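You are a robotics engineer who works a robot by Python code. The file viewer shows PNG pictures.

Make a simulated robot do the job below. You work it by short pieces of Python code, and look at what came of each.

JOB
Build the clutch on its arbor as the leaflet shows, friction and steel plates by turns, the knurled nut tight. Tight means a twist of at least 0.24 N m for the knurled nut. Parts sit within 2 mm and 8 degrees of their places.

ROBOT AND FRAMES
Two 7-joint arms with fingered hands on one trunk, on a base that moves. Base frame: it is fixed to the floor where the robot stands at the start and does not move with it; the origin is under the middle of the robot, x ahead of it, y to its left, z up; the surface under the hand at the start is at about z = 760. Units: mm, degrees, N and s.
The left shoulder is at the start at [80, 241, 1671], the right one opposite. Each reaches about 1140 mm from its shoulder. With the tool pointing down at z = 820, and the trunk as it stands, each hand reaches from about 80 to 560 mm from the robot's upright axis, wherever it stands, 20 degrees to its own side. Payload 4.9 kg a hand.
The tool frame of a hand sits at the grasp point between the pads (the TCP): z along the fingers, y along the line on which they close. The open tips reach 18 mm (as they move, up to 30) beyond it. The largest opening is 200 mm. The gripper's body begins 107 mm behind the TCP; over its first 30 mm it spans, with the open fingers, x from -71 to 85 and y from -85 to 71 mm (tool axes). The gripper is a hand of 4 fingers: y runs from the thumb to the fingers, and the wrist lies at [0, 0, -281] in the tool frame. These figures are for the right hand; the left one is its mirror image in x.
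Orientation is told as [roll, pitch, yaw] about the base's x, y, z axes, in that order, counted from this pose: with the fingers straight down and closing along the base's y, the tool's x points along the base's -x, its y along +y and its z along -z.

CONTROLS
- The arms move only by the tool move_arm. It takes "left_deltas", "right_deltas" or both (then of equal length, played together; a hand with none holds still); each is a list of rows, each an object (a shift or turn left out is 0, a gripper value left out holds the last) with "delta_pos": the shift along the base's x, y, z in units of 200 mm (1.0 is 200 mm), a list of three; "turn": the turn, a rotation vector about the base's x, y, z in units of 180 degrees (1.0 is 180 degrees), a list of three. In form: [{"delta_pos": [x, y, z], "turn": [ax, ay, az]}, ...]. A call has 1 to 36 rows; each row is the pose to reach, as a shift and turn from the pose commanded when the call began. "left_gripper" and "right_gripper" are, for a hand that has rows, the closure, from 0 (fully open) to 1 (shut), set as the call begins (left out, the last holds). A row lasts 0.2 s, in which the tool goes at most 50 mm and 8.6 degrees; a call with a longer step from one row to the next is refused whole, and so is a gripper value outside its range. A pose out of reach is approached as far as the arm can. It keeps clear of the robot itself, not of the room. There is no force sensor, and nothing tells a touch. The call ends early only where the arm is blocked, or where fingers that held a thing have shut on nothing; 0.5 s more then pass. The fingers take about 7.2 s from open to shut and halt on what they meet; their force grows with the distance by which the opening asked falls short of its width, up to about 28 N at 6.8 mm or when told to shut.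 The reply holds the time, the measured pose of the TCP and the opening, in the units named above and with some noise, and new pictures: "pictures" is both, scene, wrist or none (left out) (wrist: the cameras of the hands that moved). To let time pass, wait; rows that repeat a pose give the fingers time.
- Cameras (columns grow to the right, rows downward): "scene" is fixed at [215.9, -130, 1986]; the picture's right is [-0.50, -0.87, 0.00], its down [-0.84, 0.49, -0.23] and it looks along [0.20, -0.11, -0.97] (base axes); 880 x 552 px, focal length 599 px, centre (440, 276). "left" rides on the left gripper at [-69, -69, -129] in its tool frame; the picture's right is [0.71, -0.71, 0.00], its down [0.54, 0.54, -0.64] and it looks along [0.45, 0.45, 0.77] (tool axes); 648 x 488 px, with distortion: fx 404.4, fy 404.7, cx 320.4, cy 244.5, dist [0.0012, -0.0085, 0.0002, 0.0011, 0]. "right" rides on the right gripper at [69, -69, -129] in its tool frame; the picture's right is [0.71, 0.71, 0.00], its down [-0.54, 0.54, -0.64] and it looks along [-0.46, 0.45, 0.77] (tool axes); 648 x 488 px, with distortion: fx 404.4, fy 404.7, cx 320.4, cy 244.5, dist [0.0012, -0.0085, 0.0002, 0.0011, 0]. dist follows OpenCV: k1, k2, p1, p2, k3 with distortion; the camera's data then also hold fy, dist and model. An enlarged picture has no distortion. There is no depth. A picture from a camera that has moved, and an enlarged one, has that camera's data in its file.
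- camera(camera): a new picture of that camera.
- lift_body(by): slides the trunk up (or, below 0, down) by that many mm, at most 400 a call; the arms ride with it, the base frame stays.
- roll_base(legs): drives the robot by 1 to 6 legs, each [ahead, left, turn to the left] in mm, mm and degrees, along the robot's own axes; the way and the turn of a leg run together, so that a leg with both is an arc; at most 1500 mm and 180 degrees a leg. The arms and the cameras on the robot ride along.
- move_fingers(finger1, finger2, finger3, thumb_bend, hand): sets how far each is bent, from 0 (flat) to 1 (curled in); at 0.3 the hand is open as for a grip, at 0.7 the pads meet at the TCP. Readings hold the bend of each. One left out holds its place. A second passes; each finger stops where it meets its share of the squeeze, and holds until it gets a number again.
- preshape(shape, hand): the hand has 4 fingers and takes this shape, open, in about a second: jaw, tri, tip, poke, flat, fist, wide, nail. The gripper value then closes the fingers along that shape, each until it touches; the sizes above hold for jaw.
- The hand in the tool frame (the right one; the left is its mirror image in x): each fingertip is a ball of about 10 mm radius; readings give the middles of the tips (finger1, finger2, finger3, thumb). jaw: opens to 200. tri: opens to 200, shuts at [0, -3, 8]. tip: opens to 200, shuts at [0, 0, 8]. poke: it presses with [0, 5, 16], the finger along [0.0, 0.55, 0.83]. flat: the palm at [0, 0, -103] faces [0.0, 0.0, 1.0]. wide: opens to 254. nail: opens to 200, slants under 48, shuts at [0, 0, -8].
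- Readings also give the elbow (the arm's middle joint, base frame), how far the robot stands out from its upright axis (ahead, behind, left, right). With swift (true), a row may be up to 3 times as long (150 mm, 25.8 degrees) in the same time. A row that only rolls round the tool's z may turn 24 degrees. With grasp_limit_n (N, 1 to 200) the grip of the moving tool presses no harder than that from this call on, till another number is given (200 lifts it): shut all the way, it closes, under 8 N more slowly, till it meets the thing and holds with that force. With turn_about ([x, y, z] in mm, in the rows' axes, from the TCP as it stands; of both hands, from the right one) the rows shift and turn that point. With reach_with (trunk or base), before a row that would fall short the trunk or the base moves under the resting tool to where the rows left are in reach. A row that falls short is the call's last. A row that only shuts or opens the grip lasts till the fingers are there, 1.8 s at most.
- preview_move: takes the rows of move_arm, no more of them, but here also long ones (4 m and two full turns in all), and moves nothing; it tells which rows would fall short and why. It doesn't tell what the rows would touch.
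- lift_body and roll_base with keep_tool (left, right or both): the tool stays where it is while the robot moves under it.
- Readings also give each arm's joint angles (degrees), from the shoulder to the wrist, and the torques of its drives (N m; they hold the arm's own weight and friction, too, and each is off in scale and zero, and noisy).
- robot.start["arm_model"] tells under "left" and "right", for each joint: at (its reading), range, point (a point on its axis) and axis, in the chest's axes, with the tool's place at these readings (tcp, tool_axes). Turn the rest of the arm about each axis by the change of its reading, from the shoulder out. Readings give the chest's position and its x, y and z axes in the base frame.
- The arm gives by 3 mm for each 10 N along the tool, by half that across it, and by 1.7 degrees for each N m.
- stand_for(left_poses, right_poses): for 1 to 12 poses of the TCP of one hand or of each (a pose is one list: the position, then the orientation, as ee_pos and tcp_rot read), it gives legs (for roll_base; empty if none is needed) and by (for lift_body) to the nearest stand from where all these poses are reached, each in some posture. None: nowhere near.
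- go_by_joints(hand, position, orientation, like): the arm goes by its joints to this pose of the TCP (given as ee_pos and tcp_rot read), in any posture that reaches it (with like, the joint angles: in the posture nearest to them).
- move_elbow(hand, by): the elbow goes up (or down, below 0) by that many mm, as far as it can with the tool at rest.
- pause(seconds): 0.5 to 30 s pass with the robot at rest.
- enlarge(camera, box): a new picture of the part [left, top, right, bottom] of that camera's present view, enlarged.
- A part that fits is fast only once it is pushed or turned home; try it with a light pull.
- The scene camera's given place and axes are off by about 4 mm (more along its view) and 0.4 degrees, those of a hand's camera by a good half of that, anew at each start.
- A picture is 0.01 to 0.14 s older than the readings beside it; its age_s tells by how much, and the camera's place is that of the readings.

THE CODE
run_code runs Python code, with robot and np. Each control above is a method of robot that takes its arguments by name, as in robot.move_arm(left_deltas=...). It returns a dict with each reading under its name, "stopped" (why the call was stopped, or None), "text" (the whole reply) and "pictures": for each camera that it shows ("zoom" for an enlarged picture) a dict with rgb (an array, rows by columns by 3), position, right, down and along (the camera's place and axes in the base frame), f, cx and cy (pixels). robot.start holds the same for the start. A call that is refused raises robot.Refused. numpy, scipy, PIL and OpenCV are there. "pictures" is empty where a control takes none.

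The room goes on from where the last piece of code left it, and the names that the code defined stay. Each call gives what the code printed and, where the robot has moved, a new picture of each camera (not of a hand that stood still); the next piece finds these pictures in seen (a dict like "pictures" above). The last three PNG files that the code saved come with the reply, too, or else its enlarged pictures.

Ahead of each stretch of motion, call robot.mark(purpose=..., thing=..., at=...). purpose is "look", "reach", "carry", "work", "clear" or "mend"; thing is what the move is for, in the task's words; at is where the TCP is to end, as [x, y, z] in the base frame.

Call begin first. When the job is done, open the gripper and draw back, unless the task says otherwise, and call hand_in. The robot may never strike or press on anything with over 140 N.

Request:
begin()

```text
The code runs in /workdir/runs/start0.
time_s: 0.0
left_ee_pos: [579.0, -102.6, 1122.1]
left_tcp_rot: [0.1, 0.1, 0.0]
left_finger_gap: 199.8
left_shape: jaw
left_bend: [0.3, 0.3, 0.3, 0.3]
left_fingertips: [[-110.2, -0.3, 8.5], [0.2, 109.6, 8.9], [110.0, 0.0, 8.0], [0.5, -109.8, 7.6]]
left_joint angles: [-34.6, 22.2, 0.1, 92.2, 0.0, -114.3, 124.5]
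left_joint torques: [-2.18, 30.2, -0.8, 10.67, -0.22, -0.14, 0.12]
left_elbow: [250.0, 121.3, 1268.6]
right_ee_pos: [444.1, -682.0, 1154.8]
right_tcp_rot: [0.1, 0.1, 0.0]
right_finger_gap: 200.2
right_shape: jaw
right_bend: [0.3, 0.3, 0.3, 0.3]
right_fingertips: [[108.8, 0.5, 7.9], [0.1, 109.4, 7.3], [-108.4, -0.3, 8.3], [-0.5, -110.1, 7.4]]
right_joint angles: [92.6, 29.7, -56.6, 100.9, 27.2, -115.5, -117.3]
right_joint torques: [-0.15, 30.4, 4.66, 16.12, -0.42, 0.27, -0.03]
right_elbow: [102.6, -485.5, 1292.1]
trunk travel left (down, up): [-688.0, 152.0]
robot x, y, heading: [-0.1, -4.9, -0.1]
stands out: [700.0, 300.0, 345.0, 803.0]
chest position: [3.9, -3.4, 1670.2]
chest axes: [[1.0, 0.0, -0.003], [0.0, 1.0, 0.0028], [0.003, -0.0028, 1.0]]
at 0 s; pictures: scene, right, left
```

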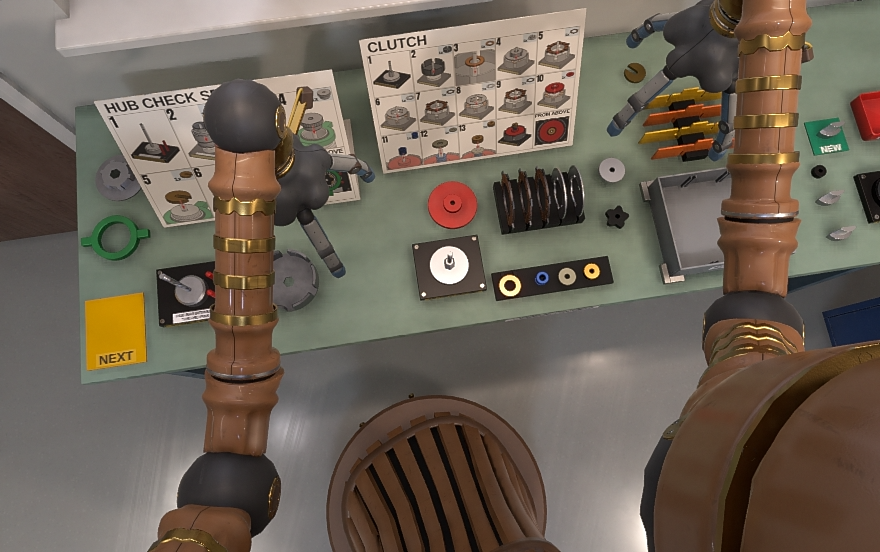

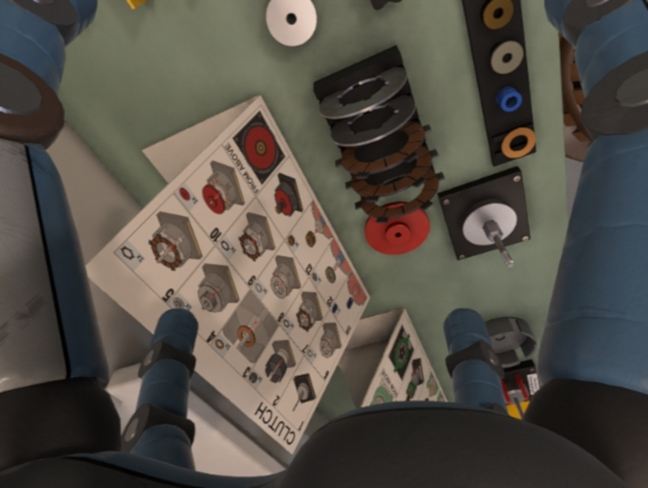

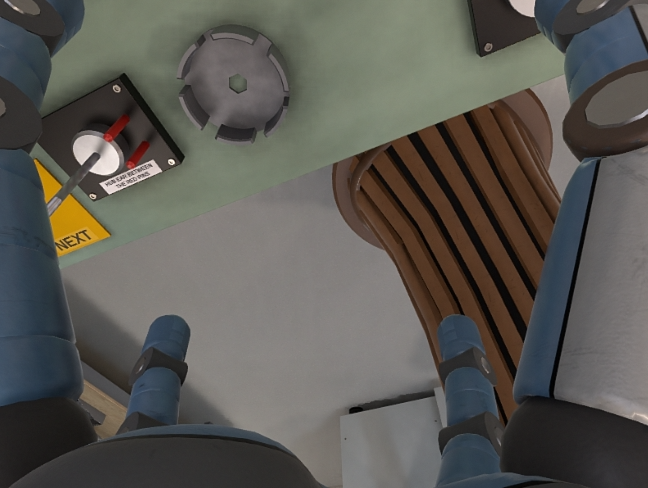

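```python
from PIL import Image
import json
def save(p,name): Image.fromarray(p['rgb']).save(name)
print(robot.start.keys())
print(robot.start['arm_model'])
for k,p in robot.start['pictures'].items():
    print(k,{a:b for a,b in p.items() if a!='rgb'})
r=robot.enlarge(camera='scene',box=[350,0,600,180]); save(r['pictures']['zoom'],'a.png'); print(r['pictures']['zoom']['rgb'].shape)
r=robot.enlarge(camera='scene',box=[400,140,660,310]); save(r['pictures']['zoom'],'b.png')
r=robot.enlarge(camera='scene',box=[70,60,390,380]); save(r['pictures']['zoom'],'c.png')
```

```text
dict_keys(['stopped', 'text', 'time_s', 'left_ee_pos', 'left_tcp_rot', 'left_finger_gap', 'left_shape', 'left_bend', 'left_fingertips', 'left_joint angles', 'left_joint torques', 'left_elbow', 'right_ee_pos', 'right_tcp_rot', 'right_finger_gap', 'right_shape', 'right_bend', 'right_fingertips', 'right_joint angles', 'right_joint torques', 'right_elbow', 'trunk travel left (down, up)', 'robot x, y, heading', 'stands out', 'chest position', 'chest axes', 'pictures', 'arm_model'])
{'left': {'at': [-34.58, 22.24, 0.11, 92.19, -0.03, -114.28, 124.47], 'range': [[-107.0, 107.0], [-66.0, 124.0], [-147.0, 147.0], [2.0, 147.0], [-164.0, 164.0], [-115.0, 115.0], [-172.0, 172.0]], 'point': [[74.6, 245.8, 110.0], [75.0, 245.5, -0.3], [117.1, 216.4, -124.3], [247.1, 126.7, -397.7], [360.3, 49.0, -380.2], [570.7, -95.3, -263.1], [571.0, -95.6, -333.1]], 'axis': [[-0.003, 0.0028, 1.0], [-0.5675, -0.8234, 0.0006], [-0.3144, 0.2174, 0.9241], [-0.5661, -0.8243, 0.0013], [-0.7494, 0.514, -0.4173], [-0.566, -0.8244, 0.0009], [-0.005, 0.0045, 1.0]], 'slides': [False, False, False, False, False, False, False], 'tcp': [572.1, -96.6, -543.8], 'tool_axes': [[-1.0, 0.0, -0.005], [0.0, 1.0, -0.0045], [0.005, -0.0045, -1.0]]}, 'right':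 {'at': [92.59, 29.69, -56.55, 100.94, 27.24, -115.51, -117.27], 'range': [[-107.0, 107.0], [-66.0, 124.0], [-147.0, 147.0], [2.0, 147.0], [-164.0, 164.0], [-115.0, 115.0], [-172.0, 172.0]], 'point': [[74.6, -236.0, 111.3], [75.0, -236.3, 1.0], [72.3, -303.0, -115.3], [99.7, -480.0, -375.4], [211.0, -558.6, -350.8], [435.5, -674.1, -228.3], [435.9, -674.5, -298.3]], 'axis': [[0.003, -0.0028, -1.0], [-0.999, 0.0452, -0.0031], [-0.0198, -0.4972, -0.8674], [-0.5846, -0.6981, 0.4134], [0.8, -0.4115, 0.4365], [-0.4582, -0.8888, 0.0018], [0.0049, -0.0046, -1.0]], 'slides': [False, False, False, False, False, False, False], 'tcp': [436.9, -675.4, -509.0], 'tool_axes': [[-1.0, 0.0, -0.0049], [0.0, 1.0, -0.0046], [0.0049, -0.0046, -1.0]]}}
scene {'position': array([ 215.9, -130. , 1986. ]), 'right': array([-0.4991, -0.8665,  0.    ]), 'down': array([-0.8433,  0.4857, -0.2299]), 'along': array([ 0.1992, -0.1147, -0.9732]), 'f': 599.4, 'cx': 440.0, 'cy': 276.0, 'age_s': 0.128}
right {'position': array([ 374.4, -750.2, 1284.4]), 'right': array([-7.070e-01,  7.072e-01,  1.000e-04]), 'down': array([0.5418, 0.5416, 0.6427]), 'along': array([ 0.4545,  0.4546, -0.7661]), 'f': 404.4, 'cx': 320.4, 'cy': 244.5, 'fy': 404.7, 'dist': array([ 0.0012, -0.0085,  0.0002,  0.0011,  0.    ]), 'model': 'radial', 'age_s': 0.101}
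left {'position': array([ 648.9, -170.6, 1251.5]), 'right': array([-0.7071, -0.7071,  0.0008]), 'down': array([-0.5403,  0.5412,  0.6443]), 'along': array([-0.456 ,  0.4552, -0.7648]), 'f': 404.4, 'cx': 320.4, 'cy': 244.5, 'fy': 404.7, 'dist': array([ 0.0012, -0.0085,  0.0002,  0.0011,  0.    ]), 'model': 'radial', 'age_s': 0.102}
(552, 880, 3)
at 0 s; pictures: a.png, b.png, c.png
```

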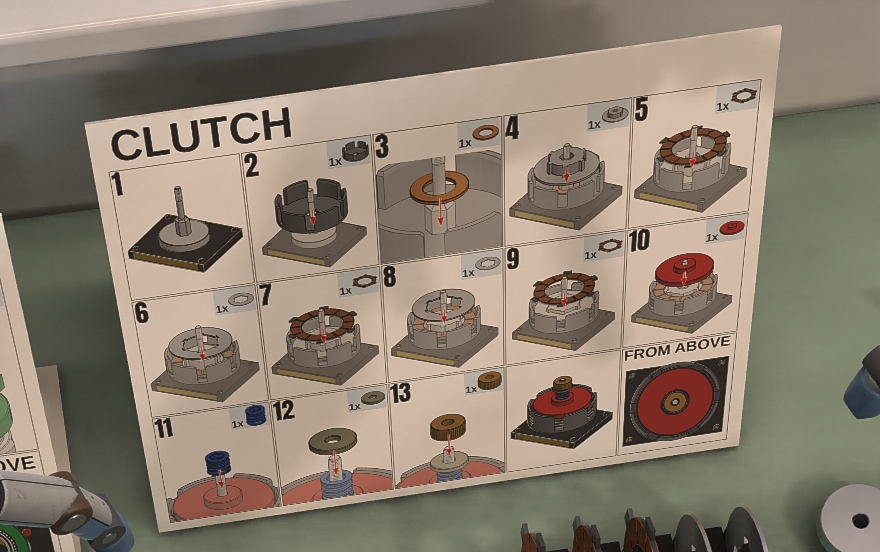

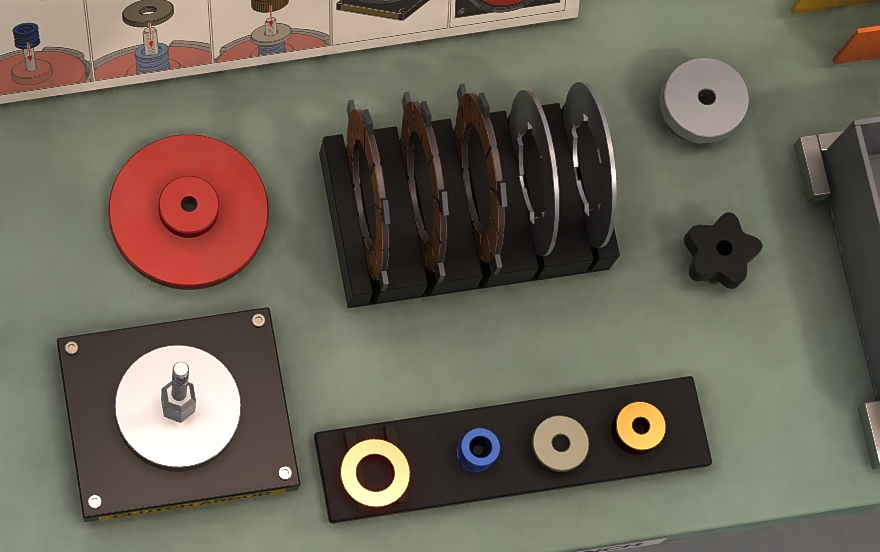

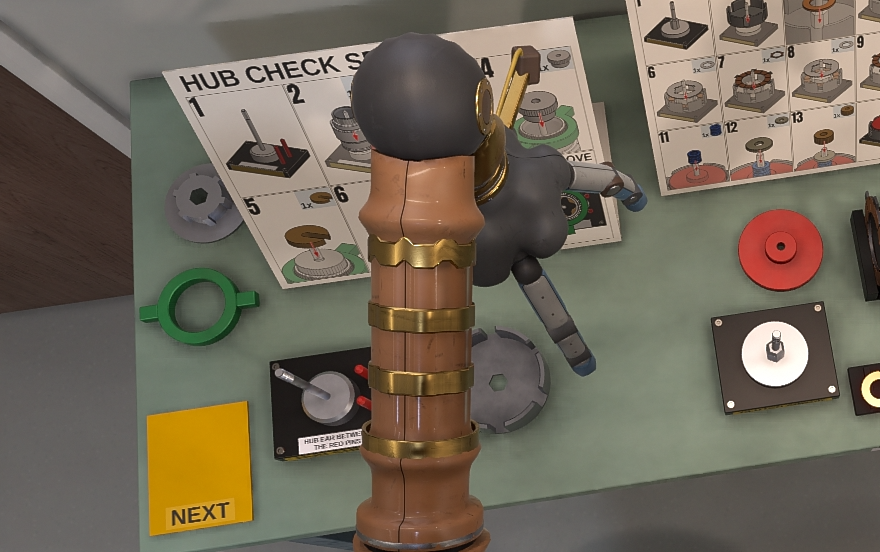

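```python
def zoom(cam,box,name):
    r=robot.enlarge(camera=cam,box=list(map(float,box))); p=r['pictures']['zoom']; 
    if name: save(p,name)
    return p
z=zoom('scene',[365,42,475,105],'a.png');print({a:b for a,b in z.items() if a!='rgb'})
zoom('scene',[475,22,585,95],'b.png')
zoom('scene',[375,90,485,172],'c.png')
```

```text
{'position': array([ 215.9, -130. , 1986. ]), 'right': array([-0.4991, -0.8665,  0.    ]), 'down': array([-0.8433,  0.4857, -0.2299]), 'along': array([ 0.1992, -0.1147, -0.9732]), 'f': 4795.5, 'cx': 600.0, 'cy': 1896.0, 'age_s': 0.128}
at 0 s; pictures: a.png, b.png, c.png
```

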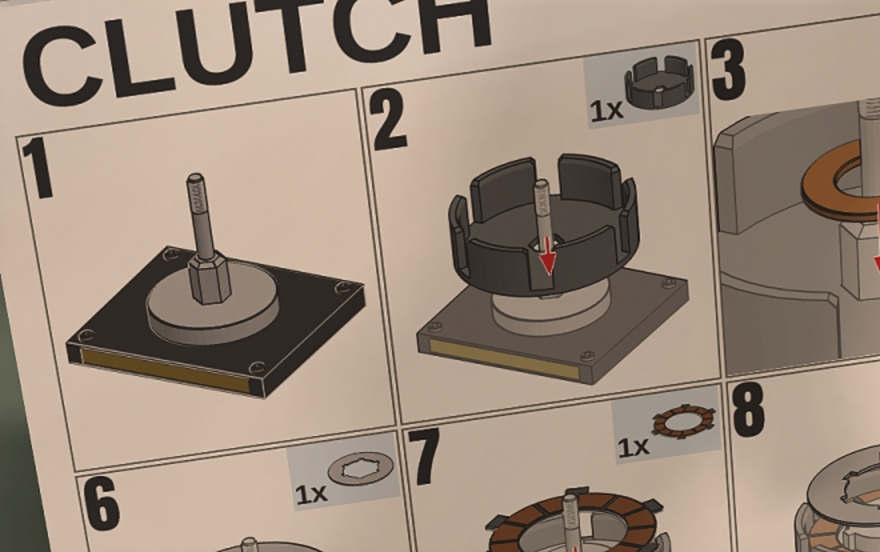

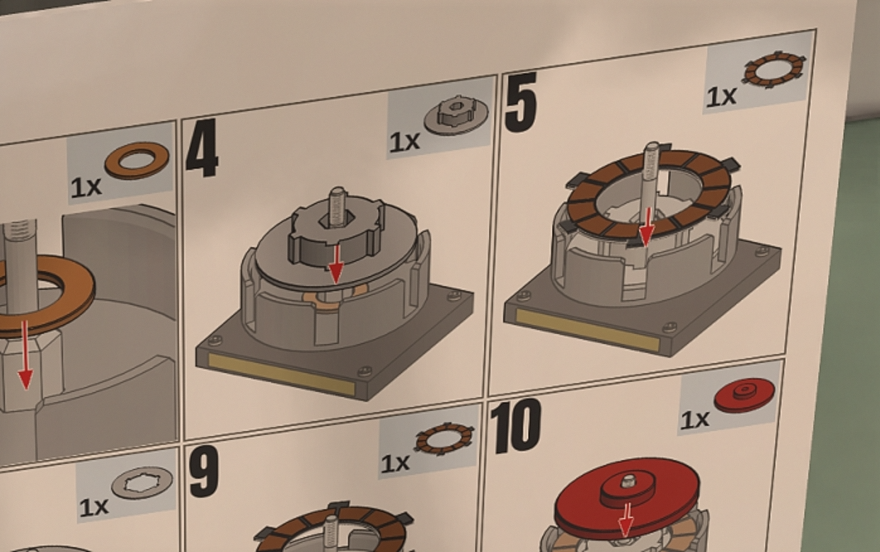

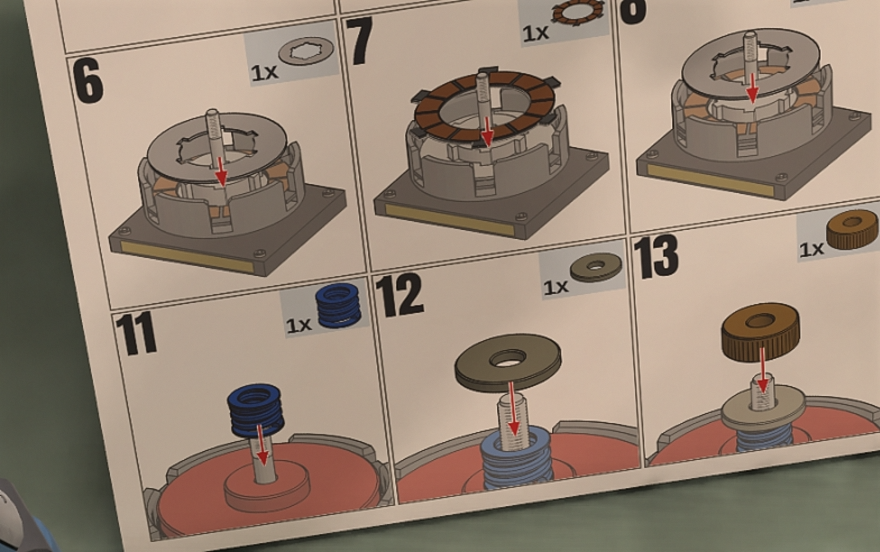

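```python
zoom('scene',[475,70,585,160],'a.png')
zoom('scene',[80,150,170,210],'b.png')
zoom('scene',[590,10,880,290],'c.png')
```

```text
at 0 s; pictures: a.png, b.png, c.png
```

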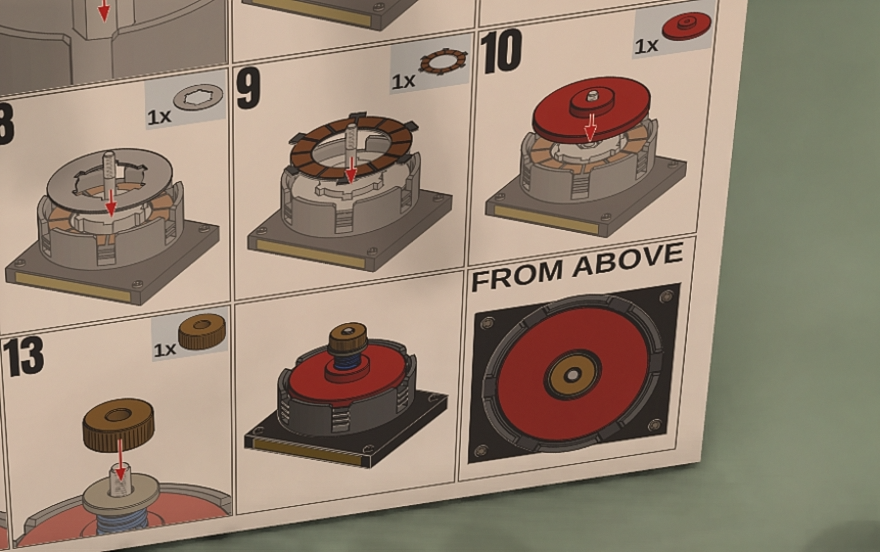

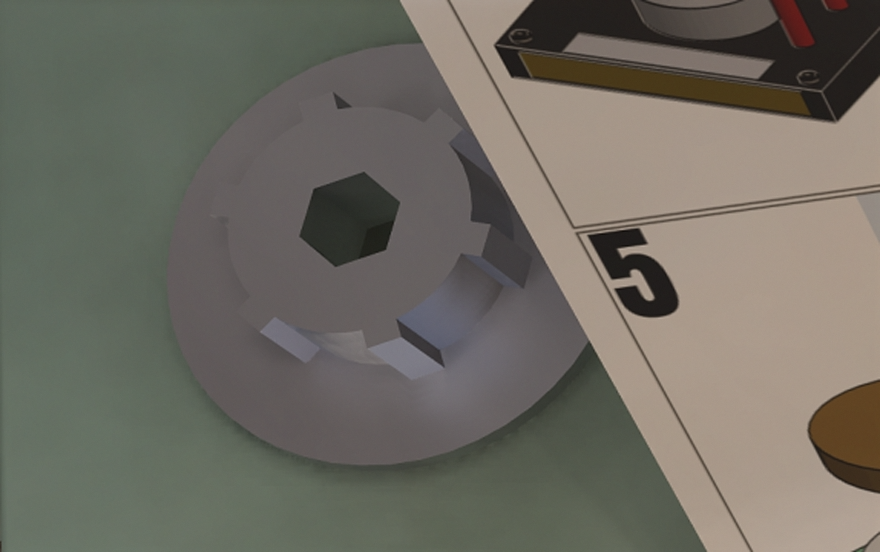

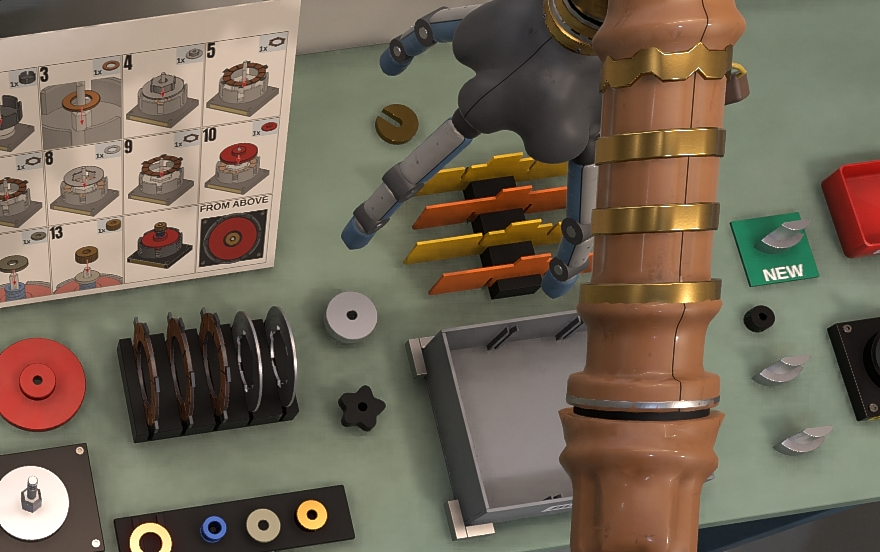

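```python
import cv2
from scipy.spatial.transform import Rotation as Rot
np.set_printoptions(precision=2,suppress=True,linewidth=160)
def ray(p,u,v):
    fy=p.get('fy',p['f'])
    if 'dist' in p and p['dist'] is not None:
        K=np.array([[p['f'],0,p['cx']],[0,fy,p['cy']],[0,0,1.]])
        x,y=cv2.undistortPoints(np.array([[[u,v]]],float),K,np.array(p['dist'],float))[0,0]
    else:
        x=(u-p['cx'])/p['f'];y=(v-p['cy'])/fy
    d=np.array(p['right'])*x+np.array(p['down'])*y+np.array(p['along'])
    return np.array(p['position'],float),d/np.linalg.norm(d)
def bp(p,u,v,z):
    o,d=ray(p,u,v); return o+d*(z-o[2])/d[2]
def proj(p,P):
    P=np.atleast_2d(np.array(P,float))-p['position']
    z=P@p['along']; x=P@p['right']/z;y=P@p['down']/z
    if 'dist' in p and p['dist'] is not None:
        k1,k2,p1,p2,k3=p['dist'];r2=x*x+y*y;f=1+k1*r2+k2*r2*r2
        x,y=x*f+2*p1*x*y+p2*(r2+2*x*x),y*f+p1*(r2+2*y*y)+2*p2*x*y
    return np.stack([x*p['f']+p['cx'],y*p.get('fy',p['f'])+p['cy']],1)
def tri(*obs):
    A=np.zeros((3,3));b=np.zeros(3);rs=[]
    for p,u,v in obs:
        o,d=ray(p,u,v);M=np.eye(3)-np.outer(d,d);A+=M;b+=M@o;rs.append((o,M))
    X=np.linalg.solve(A,b)
    return X,[round(float(np.linalg.norm(M@(X-o))),2) for o,M in rs]
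S0=robot.start['pictures']['scene'];L0=robot.start['pictures']['left'];R0=robot.start['pictures']['right']
for n,(u,v) in dict(arbor=(449,265),basket=(289,281),hub=(119,179),red=(452,204),rack=(540,200),tw=(510,286),spring=(542,279),wash=(567,276),nut=(591,271),tabFL=(82,382),tabF=(780,284),tabBL=(76,106),lf1=(384,172),lf2=(575,146),lf3=(164,226),lf4=(360,199),green=(115,238)).items():
    print(n,bp(S0,u,v,765))
Zs_arb=zoom('scene',[400,228,500,304],'a.png')
Zr_arb=zoom('right',[425,160,555,280],'b.png')
Zl_bas=zoom('left',[155,15,315,150],'c.png')
```

```text
arbor [ 476.97 -302.16  765.  ]
basket [613.96   4.78 765.  ]
hub [1002.45  223.18  765.  ]
red [ 591.02 -375.84  765.  ]
rack [ 504.14 -544.97  765.  ]
tw [ 374.42 -389.67  765.  ]
spring [ 353.8  -455.47  765.  ]
wash [ 333.15 -504.25  765.  ]
nut [ 317.1  -553.69  765.  ]
tabFL [635.2  458.57 765.  ]
tabF [  96.88 -880.07  765.  ]
tabBL [1212.96  238.12  765.  ]
lf1 [ 728.93 -284.4   765.  ]
lf2 [ 572.53 -679.05  765.  ]
lf3 [855.   181.99 765.  ]
lf4 [ 700.  -209.5  765. ]
green [882.4 283.1 765. ]
at 0 s; pictures: a.png, b.png, c.png
```

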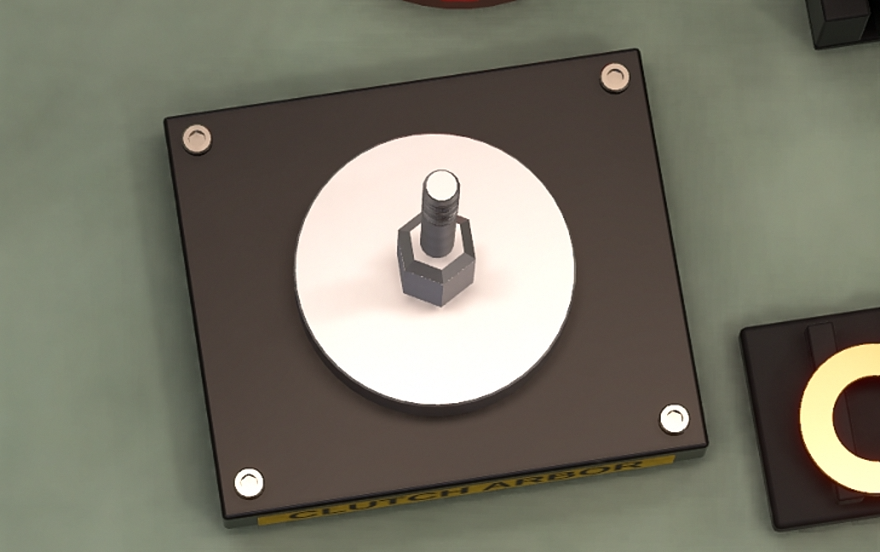

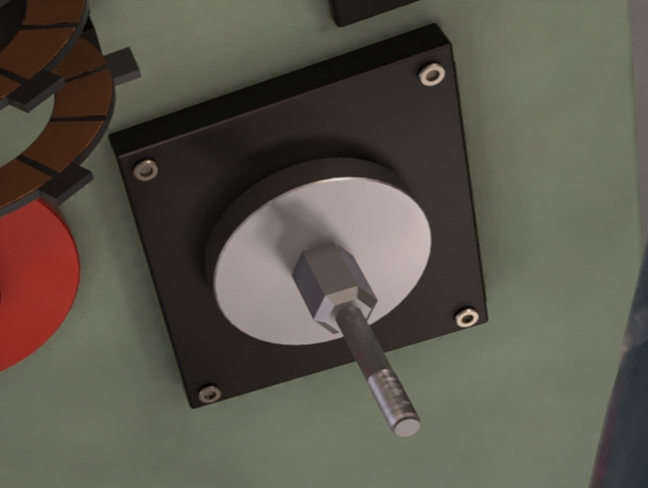

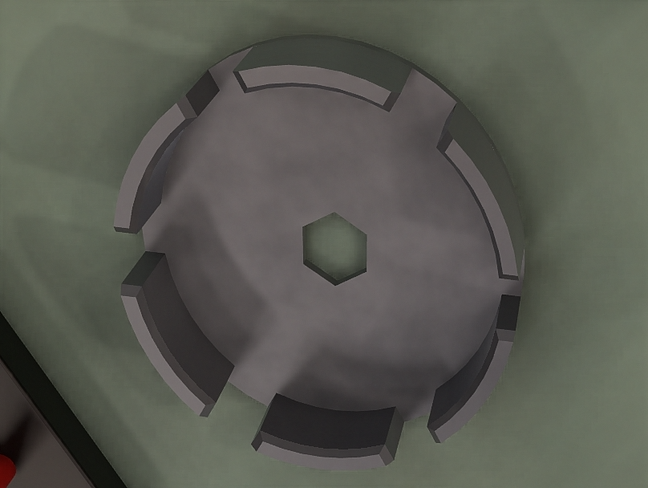

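```python
Zs_rack=zoom('scene',[485,160,600,240],'a.png')
Zr_rack=zoom('right',[290,35,470,260],'b.png')
Zs_bas=zoom('scene',[240,245,340,315],'c.png')
for n,a,b in [('scr1',(615,77),(146,170)),('scr2',(674,418),(432,74)),('scr3',(249,482),(466,317)),('scr4',(197,139),(210,394)),('top',(441.5,185),(406.5,427))]:
    print(n,tri((Zs_arb,*a),(Zr_arb,*b)))
```

```text
scr1 (array([ 489.67, -374.42,  778.76]), [7.34, 7.34])
scr2 (array([ 394.77, -338.14,  779.88]), [7.07, 7.07])
scr3 (array([ 439.17, -224.34,  778.  ]), [6.99, 6.99])
scr4 (array([ 534.11, -260.43,  777.55]), [7.26, 7.26])
top (array([ 464.14, -299.29,  879.79]), [6.64, 6.64])
at 0 s; pictures: a.png, b.png, c.png
```

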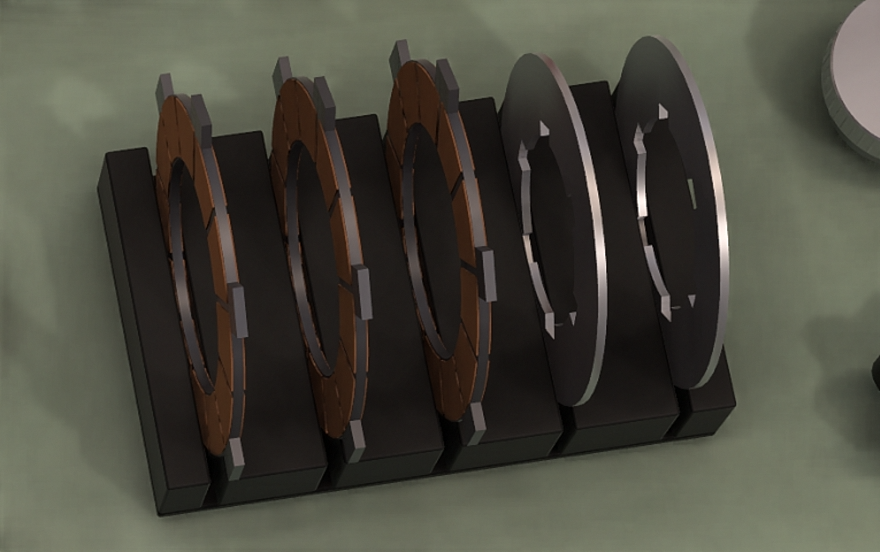

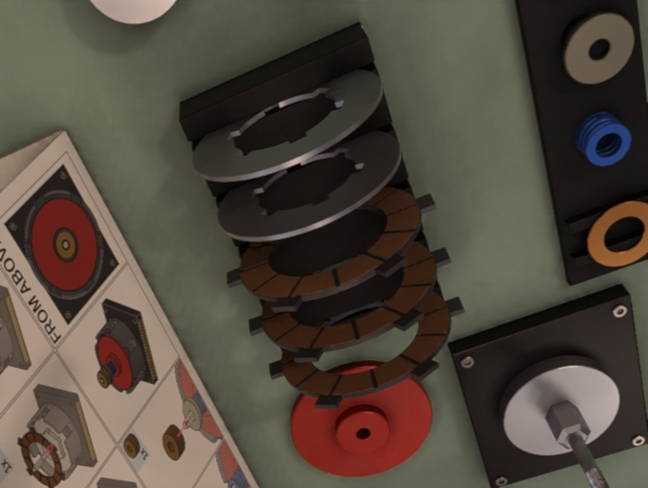

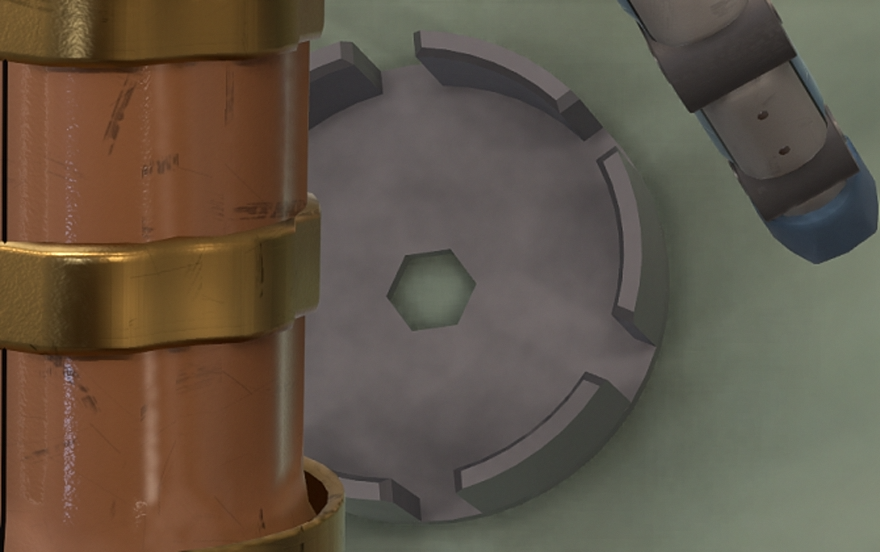

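```python
Zs_tray=zoom('scene',[488,245,618,310],'a.png')
Zr_tray=zoom('right',[430,0,580,170],'b.png')
Zl_arb=zoom('left',[450,0,560,70],'c.png')
```

```text
at 0 s; pictures: a.png, b.png, c.png
```

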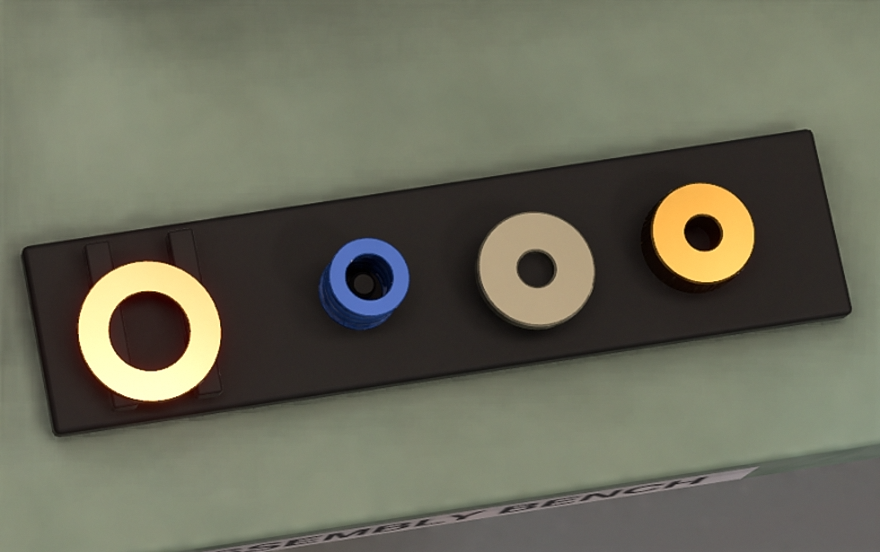

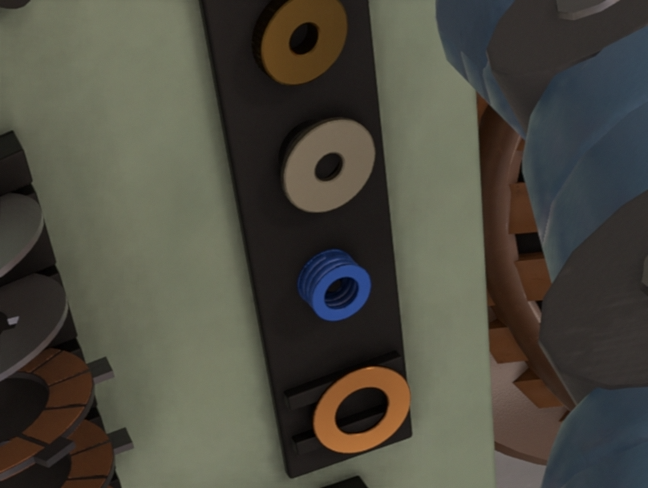

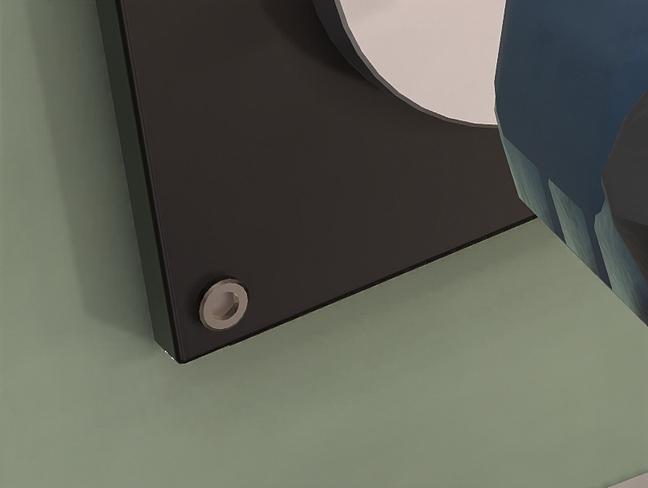

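```python
for i in range(5):
    r=robot.camera(camera='right'); p=r['pictures']['right']
    print(p['position'],p['along']*1000,p['right']*1000,r.get('right_ee_pos'),r.get('right_tcp_rot'),r.get('time_s'))
print(r['text']); print(r.keys())
for p in (R0,Zr_arb,Zr_rack,Zr_tray): print(p['position'],p['along']*1000,p['f'],p['cx'],p['cy'],p.get('fy'))
print([m for m in dir(robot) if not m.startswith('_')])
zoom('scene',[190,60,400,290],'a.png')
zoom('scene',[595,0,830,170],'b.png')
Zl_chk=zoom('left',[30,60,200,215],'c.png')
```

```text
[ 374.4 -750.2 1284.4] [ 454.5  454.6 -766.1] [-707.   707.2    0.1] None None None
[ 374.4 -750.2 1284.4] [ 454.5  454.6 -766.1] [-707.   707.2    0.1] None None None
[ 374.4 -750.2 1284.4] [ 454.5  454.6 -766.1] [-707.   707.2    0.1] None None None
[ 374.4 -750.2 1284.4] [ 454.5  454.6 -766.1] [-707.   707.2    0.1] None None None
[ 374.4 -750.2 1284.4] [ 454.5  454.6 -766.1] [-707.   707.2    0.1] None None None
taken
dict_keys(['stopped', 'text', 'taken', 'pictures'])
[ 374.4 -750.2 1284.4] [ 454.5  454.6 -766.1] 404.4 320.4 244.5 404.7
[ 374.4 -750.2 1284.4] [ 454.5  454.6 -766.1] 1644.7 -365.2 343.2 None
[ 374.4 -750.2 1284.4] [ 454.5  454.6 -766.1] 876.2 195.1 454.0 None
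[ 374.4 -750.2 1284.4] [ 454.5  454.6 -766.1] 1155.2 -203.9 700.0 None
['Refused', 'start']
at 0 s; pictures: a.png, b.png, c.png
```

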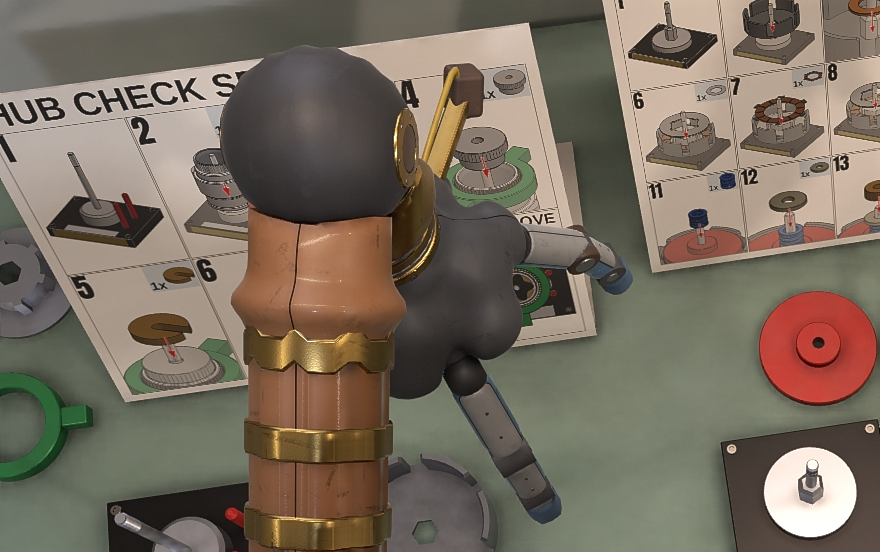

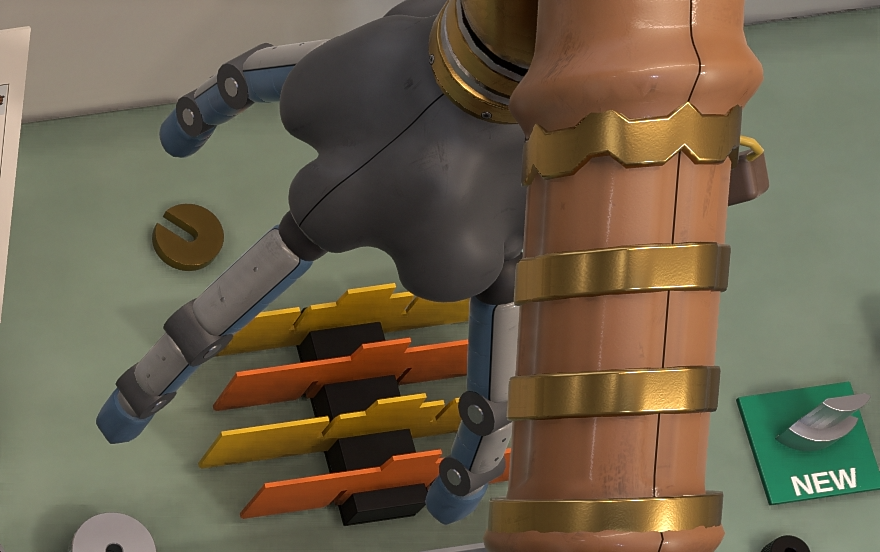

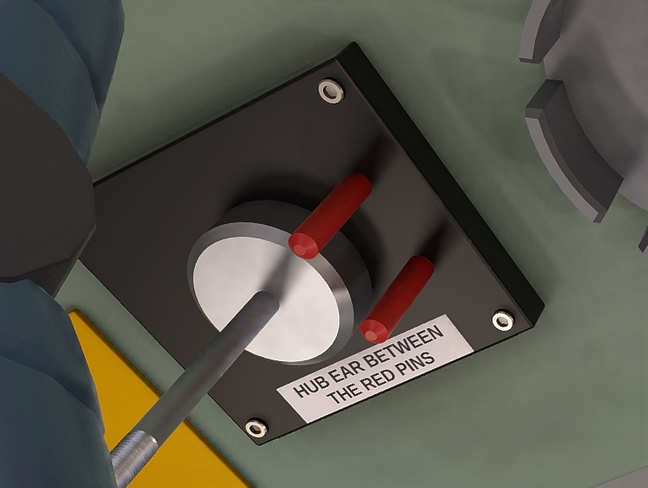

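```python
Zs_chk=zoom('scene',[80,255,240,375],'a.png')
Zs_red=zoom('scene',[405,165,505,235],'b.png')
Zr_red=zoom('right',[335,170,455,270],'c.png')
Zs_hub=zoom('scene',[80,150,170,210],None)
Zr_rack2=zoom('right',[305,40,450,150],None)
Zr_rack3=zoom('right',[315,115,455,225],None)
```

```text
at 0 s; pictures: a.png, b.png, c.png
```

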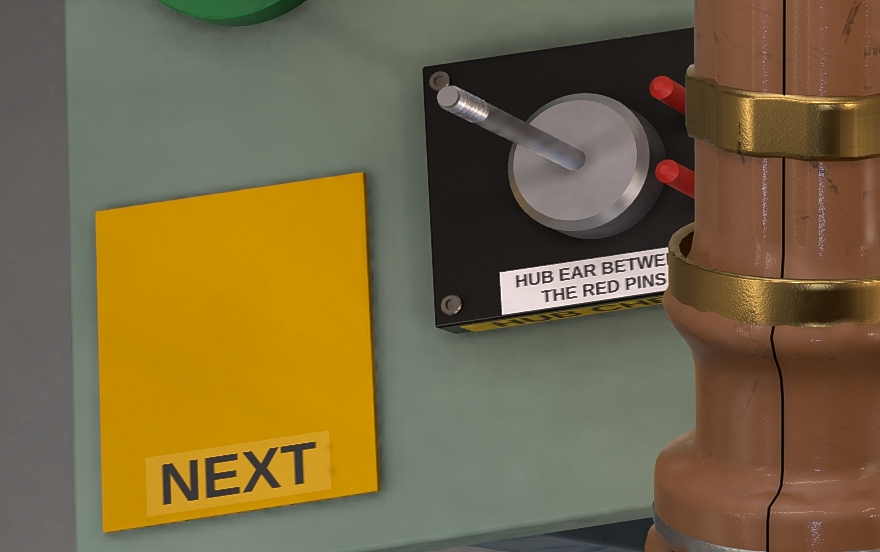

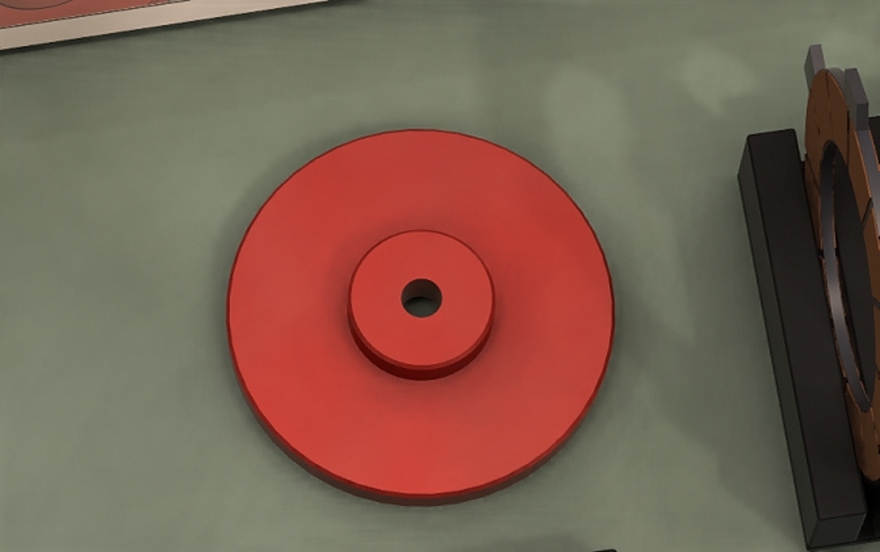

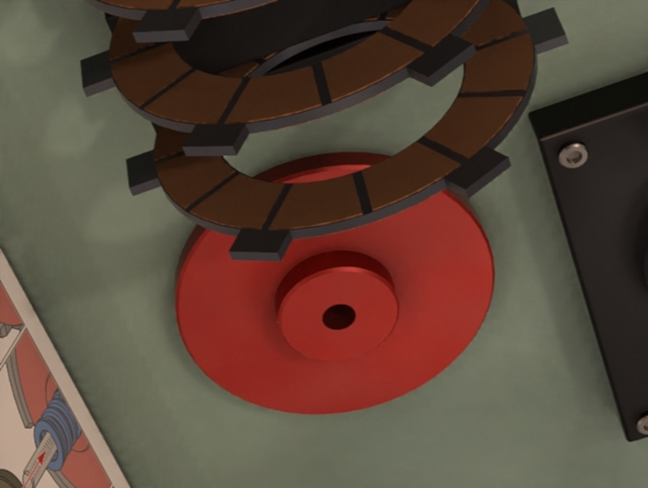

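```python
save(Zr_rack2,'a.png');save(Zr_rack3,'b.png')
Zr_gr=zoom('right',[250,0,420,110],'c.png')
Zs_gr=zoom('scene',[570,150,670,235],None)
```

```text
at 0 s; pictures: a.png, b.png, c.png
```

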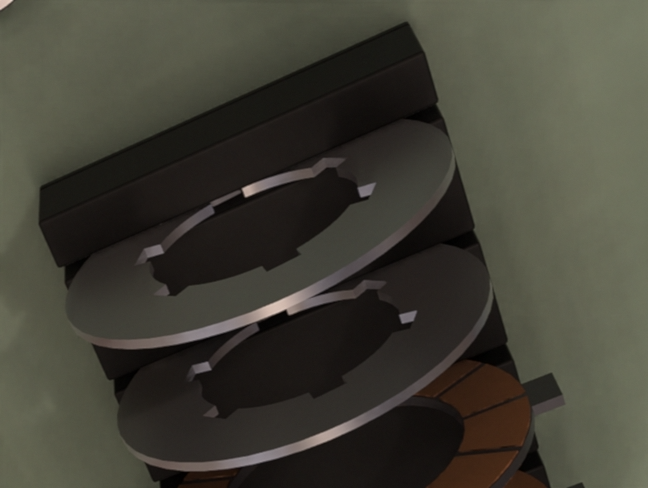

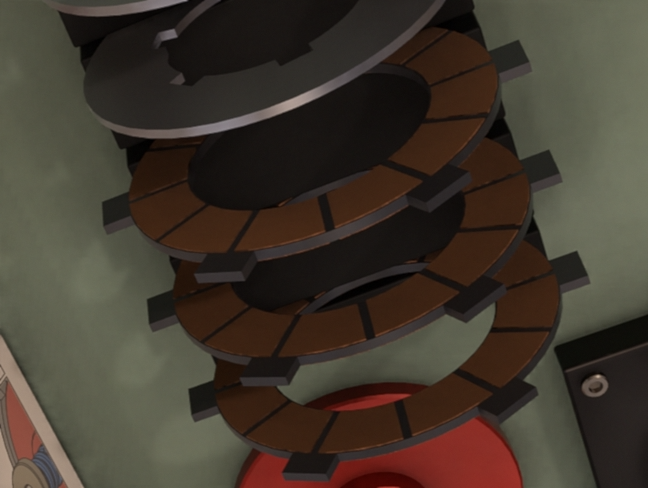

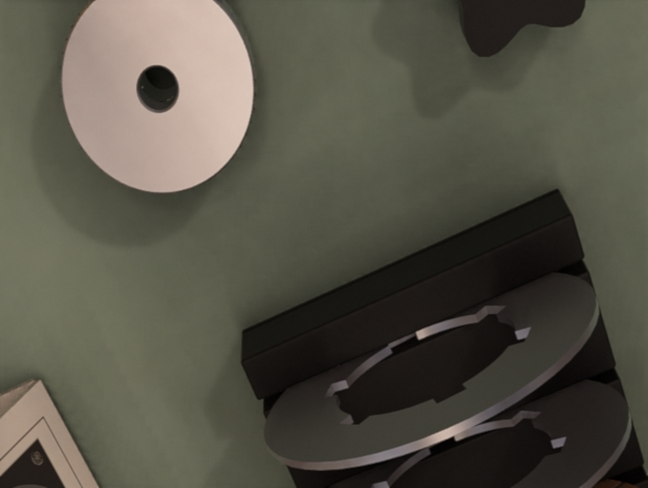

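```python
from scipy.optimize import least_squares
from PIL import ImageDraw
def Rcam(p):
    M=np.array([p['right'],p['down'],p['along']],float).T
    U,_,Vt=np.linalg.svd(M); return U@Vt
def tag(p,cam,stop): p['cam']=cam;p['stop']=stop;return p
for p in (S0,Zs_arb,Zs_rack,Zs_bas,Zs_tray,Zs_chk,Zs_red,Zs_hub,Zs_gr): tag(p,'scene','s0')
for p in (R0,Zr_arb,Zr_rack,Zr_tray,Zr_red,Zr_rack2,Zr_rack3,Zr_gr): tag(p,'right','r0')
for p in (L0,Zl_bas,Zl_arb,Zl_chk): tag(p,'left','l0')
CAL={c:np.zeros(6) for c in ('scene','left','right')}   # mount error in camera axes (mm, deg)
STOP={}
def fixp(p,cal=None,stop=None):
    cal=CAL if cal is None else cal; stop=STOP if stop is None else stop
    e=cal[p['cam']]+stop.get(p['stop'],0)
    R=Rcam(p); q=dict(p)
    q['position']=np.array(p['position'],float)+R@e[:3]
    R2=R@Rot.from_rotvec(np.radians(e[3:])).as_matrix()
    q['right'],q['down'],q['along']=R2.T
    return q
OBS=[]
def ob(p,**k):
    for n,uv in k.items(): OBS.append((p,n,np.array(uv,float)))
ob(Zs_arb,scr1=(615,77),scr2=(674.5,418),scr3=(249,482),scr4=(197,139),top=(441.5,185))
ob(Zr_arb,scr1=(146,170.5),scr2=(432,74.5),scr3=(466.5,317.5),scr4=(210,395),top=(406.5,427.5))
ob(Zl_arb,scr3=(224,304.5))
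ob(Zs_red,red=(421.5,298)); ob(Zr_red,red=(339,316.5))
ob(Zs_tray,tw=(149.5,331),spr=(369.5,276),wa=(536.5,268),nut=(703,232.5))
ob(Zr_tray,tw=(362,410),spr=(341,292.5),wa=(329,166),nut=(304,38.5))
ob(Zs_chk,cs=(451,304),p1=(659.5,86),p2=(665.5,170),yc=(364,172.5))
ob(Zl_chk,cs=(256,428),p1=(301,247),p2=(373,333),yc=(75,311))
ob(Zs_bas,bas=(431.5,290)); ob(Zl_bas,bas=(335,249))
ob(S0,gr=(611.5,168.7)); ob(Zr_gr,gr=(158,89))
save(Zs_gr,'a.png')
def bundle(extra=None,verbose=True,sn=(0.25,0.06)):
    global PTS
    names=sorted({n for _,n,_ in OBS}); stops=sorted({p['stop'] for p,_,_ in OBS})
    cams=['scene','left','right']
    x0=[CAL[c] for c in cams]+[STOP.get(s,np.zeros(6)) for s in stops]
    for n in names:
        o=[(fixp(p),*uv) for p,m,uv in OBS if m==n]
        x0.append(tri(*o)[0] if len(o)>1 else bp(*o[0],780))
    x0=np.concatenate(x0)
    pics={id(p):p for p,_,_ in OBS}
    def un(x):
        cal={c:x[6*i:6*i+6] for i,c in enumerate(cams)};k=18
        st={s:x[k+6*i:k+6*i+6] for i,s in enumerate(stops)};k+=6*len(stops)
        return cal,st,{n:x[k+3*i:k+3*i+3] for i,n in enumerate(names)}
    def res(x):
        cal,st,P=un(x);r=[]
        fx={k:fixp(p,cal,st) for k,p in pics.items()}
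        for p,n,uv in OBS: r+=list((proj(fx[id(p)],P[n])[0]-uv)/1.0)
        r+=list(cal['scene']/[4,4,6,.4,.4,.4])
        for c in cams[1:]: r+=list(cal[c]/[2.3,2.3,3.5,.23,.23,.23])
        for s in stops: r+=list(st[s]/np.repeat(sn,3))
        zs=np.array([P['scr%d'%i][2] for i in (1,2,3,4)]); r+=list((zs-zs.mean())/0.05)
        c=np.mean([P['scr%d'%i] for i in (1,2,3,4)],0); r+=list((P['top'][:2]-c[:2])/0.1)
        r.append((P['yc'][2]-761.5)/3)
        if extra: r+=list(extra(cal,st,P))
        return np.array(r)
    s=least_squares(res,x0,loss='soft_l1',f_scale=2)
    cal,st,PTS=un(s.x);CAL.update(cal);STOP.update(st)
    sd=np.sqrt(np.diag(np.linalg.pinv(s.jac.T@s.jac)));cs,_,ps=un(sd)
    if verbose:
        for c in cams: print(c,cal[c],'sd',cs[c])
        for n in names: print(n,PTS[n],'sd',ps[n])
        r=res(s.x)[:2*len(OBS)].reshape(-1,2);print('rms',r.std())
        for (p,n,uv),e in zip(OBS,r):
            if np.abs(e).max()>2: print('  big',p['stop'],n,e)
    return PTS
P=bundle()
d=P['scr4']+P['scr3']-P['scr1']-P['scr2'];print(np.linalg.norm(d)/2,np.degrees(np.arctan2(d[1],d[0])))
d=P['scr4']-P['scr3']+P['scr1']-P['scr2'];print(np.linalg.norm(d)/2,np.degrees(np.arctan2(d[1],d[0])))
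```

```text
scene [-2.13  3.01 -2.37 -0.44  0.17  0.19] sd [2.94 3.13 4.2  0.15 0.14 0.17]
left [ 1.6  -1.13 -0.94  0.07  0.12 -0.03] sd [2.1  1.98 2.11 0.2  0.18 0.19]
right [-0.03  1.46  0.17 -0.15  0.   -0.  ] sd [2.   2.07 2.47 0.17 0.15 0.15]
bas [602.06  10.37 761.93] sd [2.46 2.95 2.75]
cs [652.31 267.36 779.8 ] sd [2.89 3.78 2.71]
gr [ 466.65 -703.31  785.2 ] sd [2.29 2.43 5.56]
nut [ 301.75 -544.78  778.47] sd [2.33 2.14 3.4 ]
p1 [675.   133.86 832.26] sd [2.62 3.31 2.49]
p2 [640.16 147.32 832.32] sd [2.6  3.33 2.45]
red [ 576.08 -371.23  776.29] sd [2.17 2.14 3.26]
scr1 [ 485.15 -370.14  775.66] sd [2.11 2.1  3.23]
scr2 [ 389.96 -332.95  775.66] sd [2.16 2.15 3.23]
scr3 [ 434.63 -219.1   775.66] sd [2.18 2.33 3.23]
scr4 [ 529.76 -256.16  775.66] sd [2.18 2.25 3.24]
spr [ 340.83 -447.29  785.16] sd [2.22 2.1  3.25]
top [ 459.88 -294.62  877.63] sd [2.12 2.17 2.8 ]
tw [ 360.96 -382.48  775.77] sd [2.2  2.13 3.28]
wa [ 317.99 -494.86  777.62] sd [2.28 2.11 3.33]
yc [734.23 282.85 760.54] sd [3.05 3.81 2.61]
rms 0.21053646155605307
122.35024596982404 68.60059590222208
102.1520606243181 -21.312658161910246
at 0 s; pictures: a.png
```

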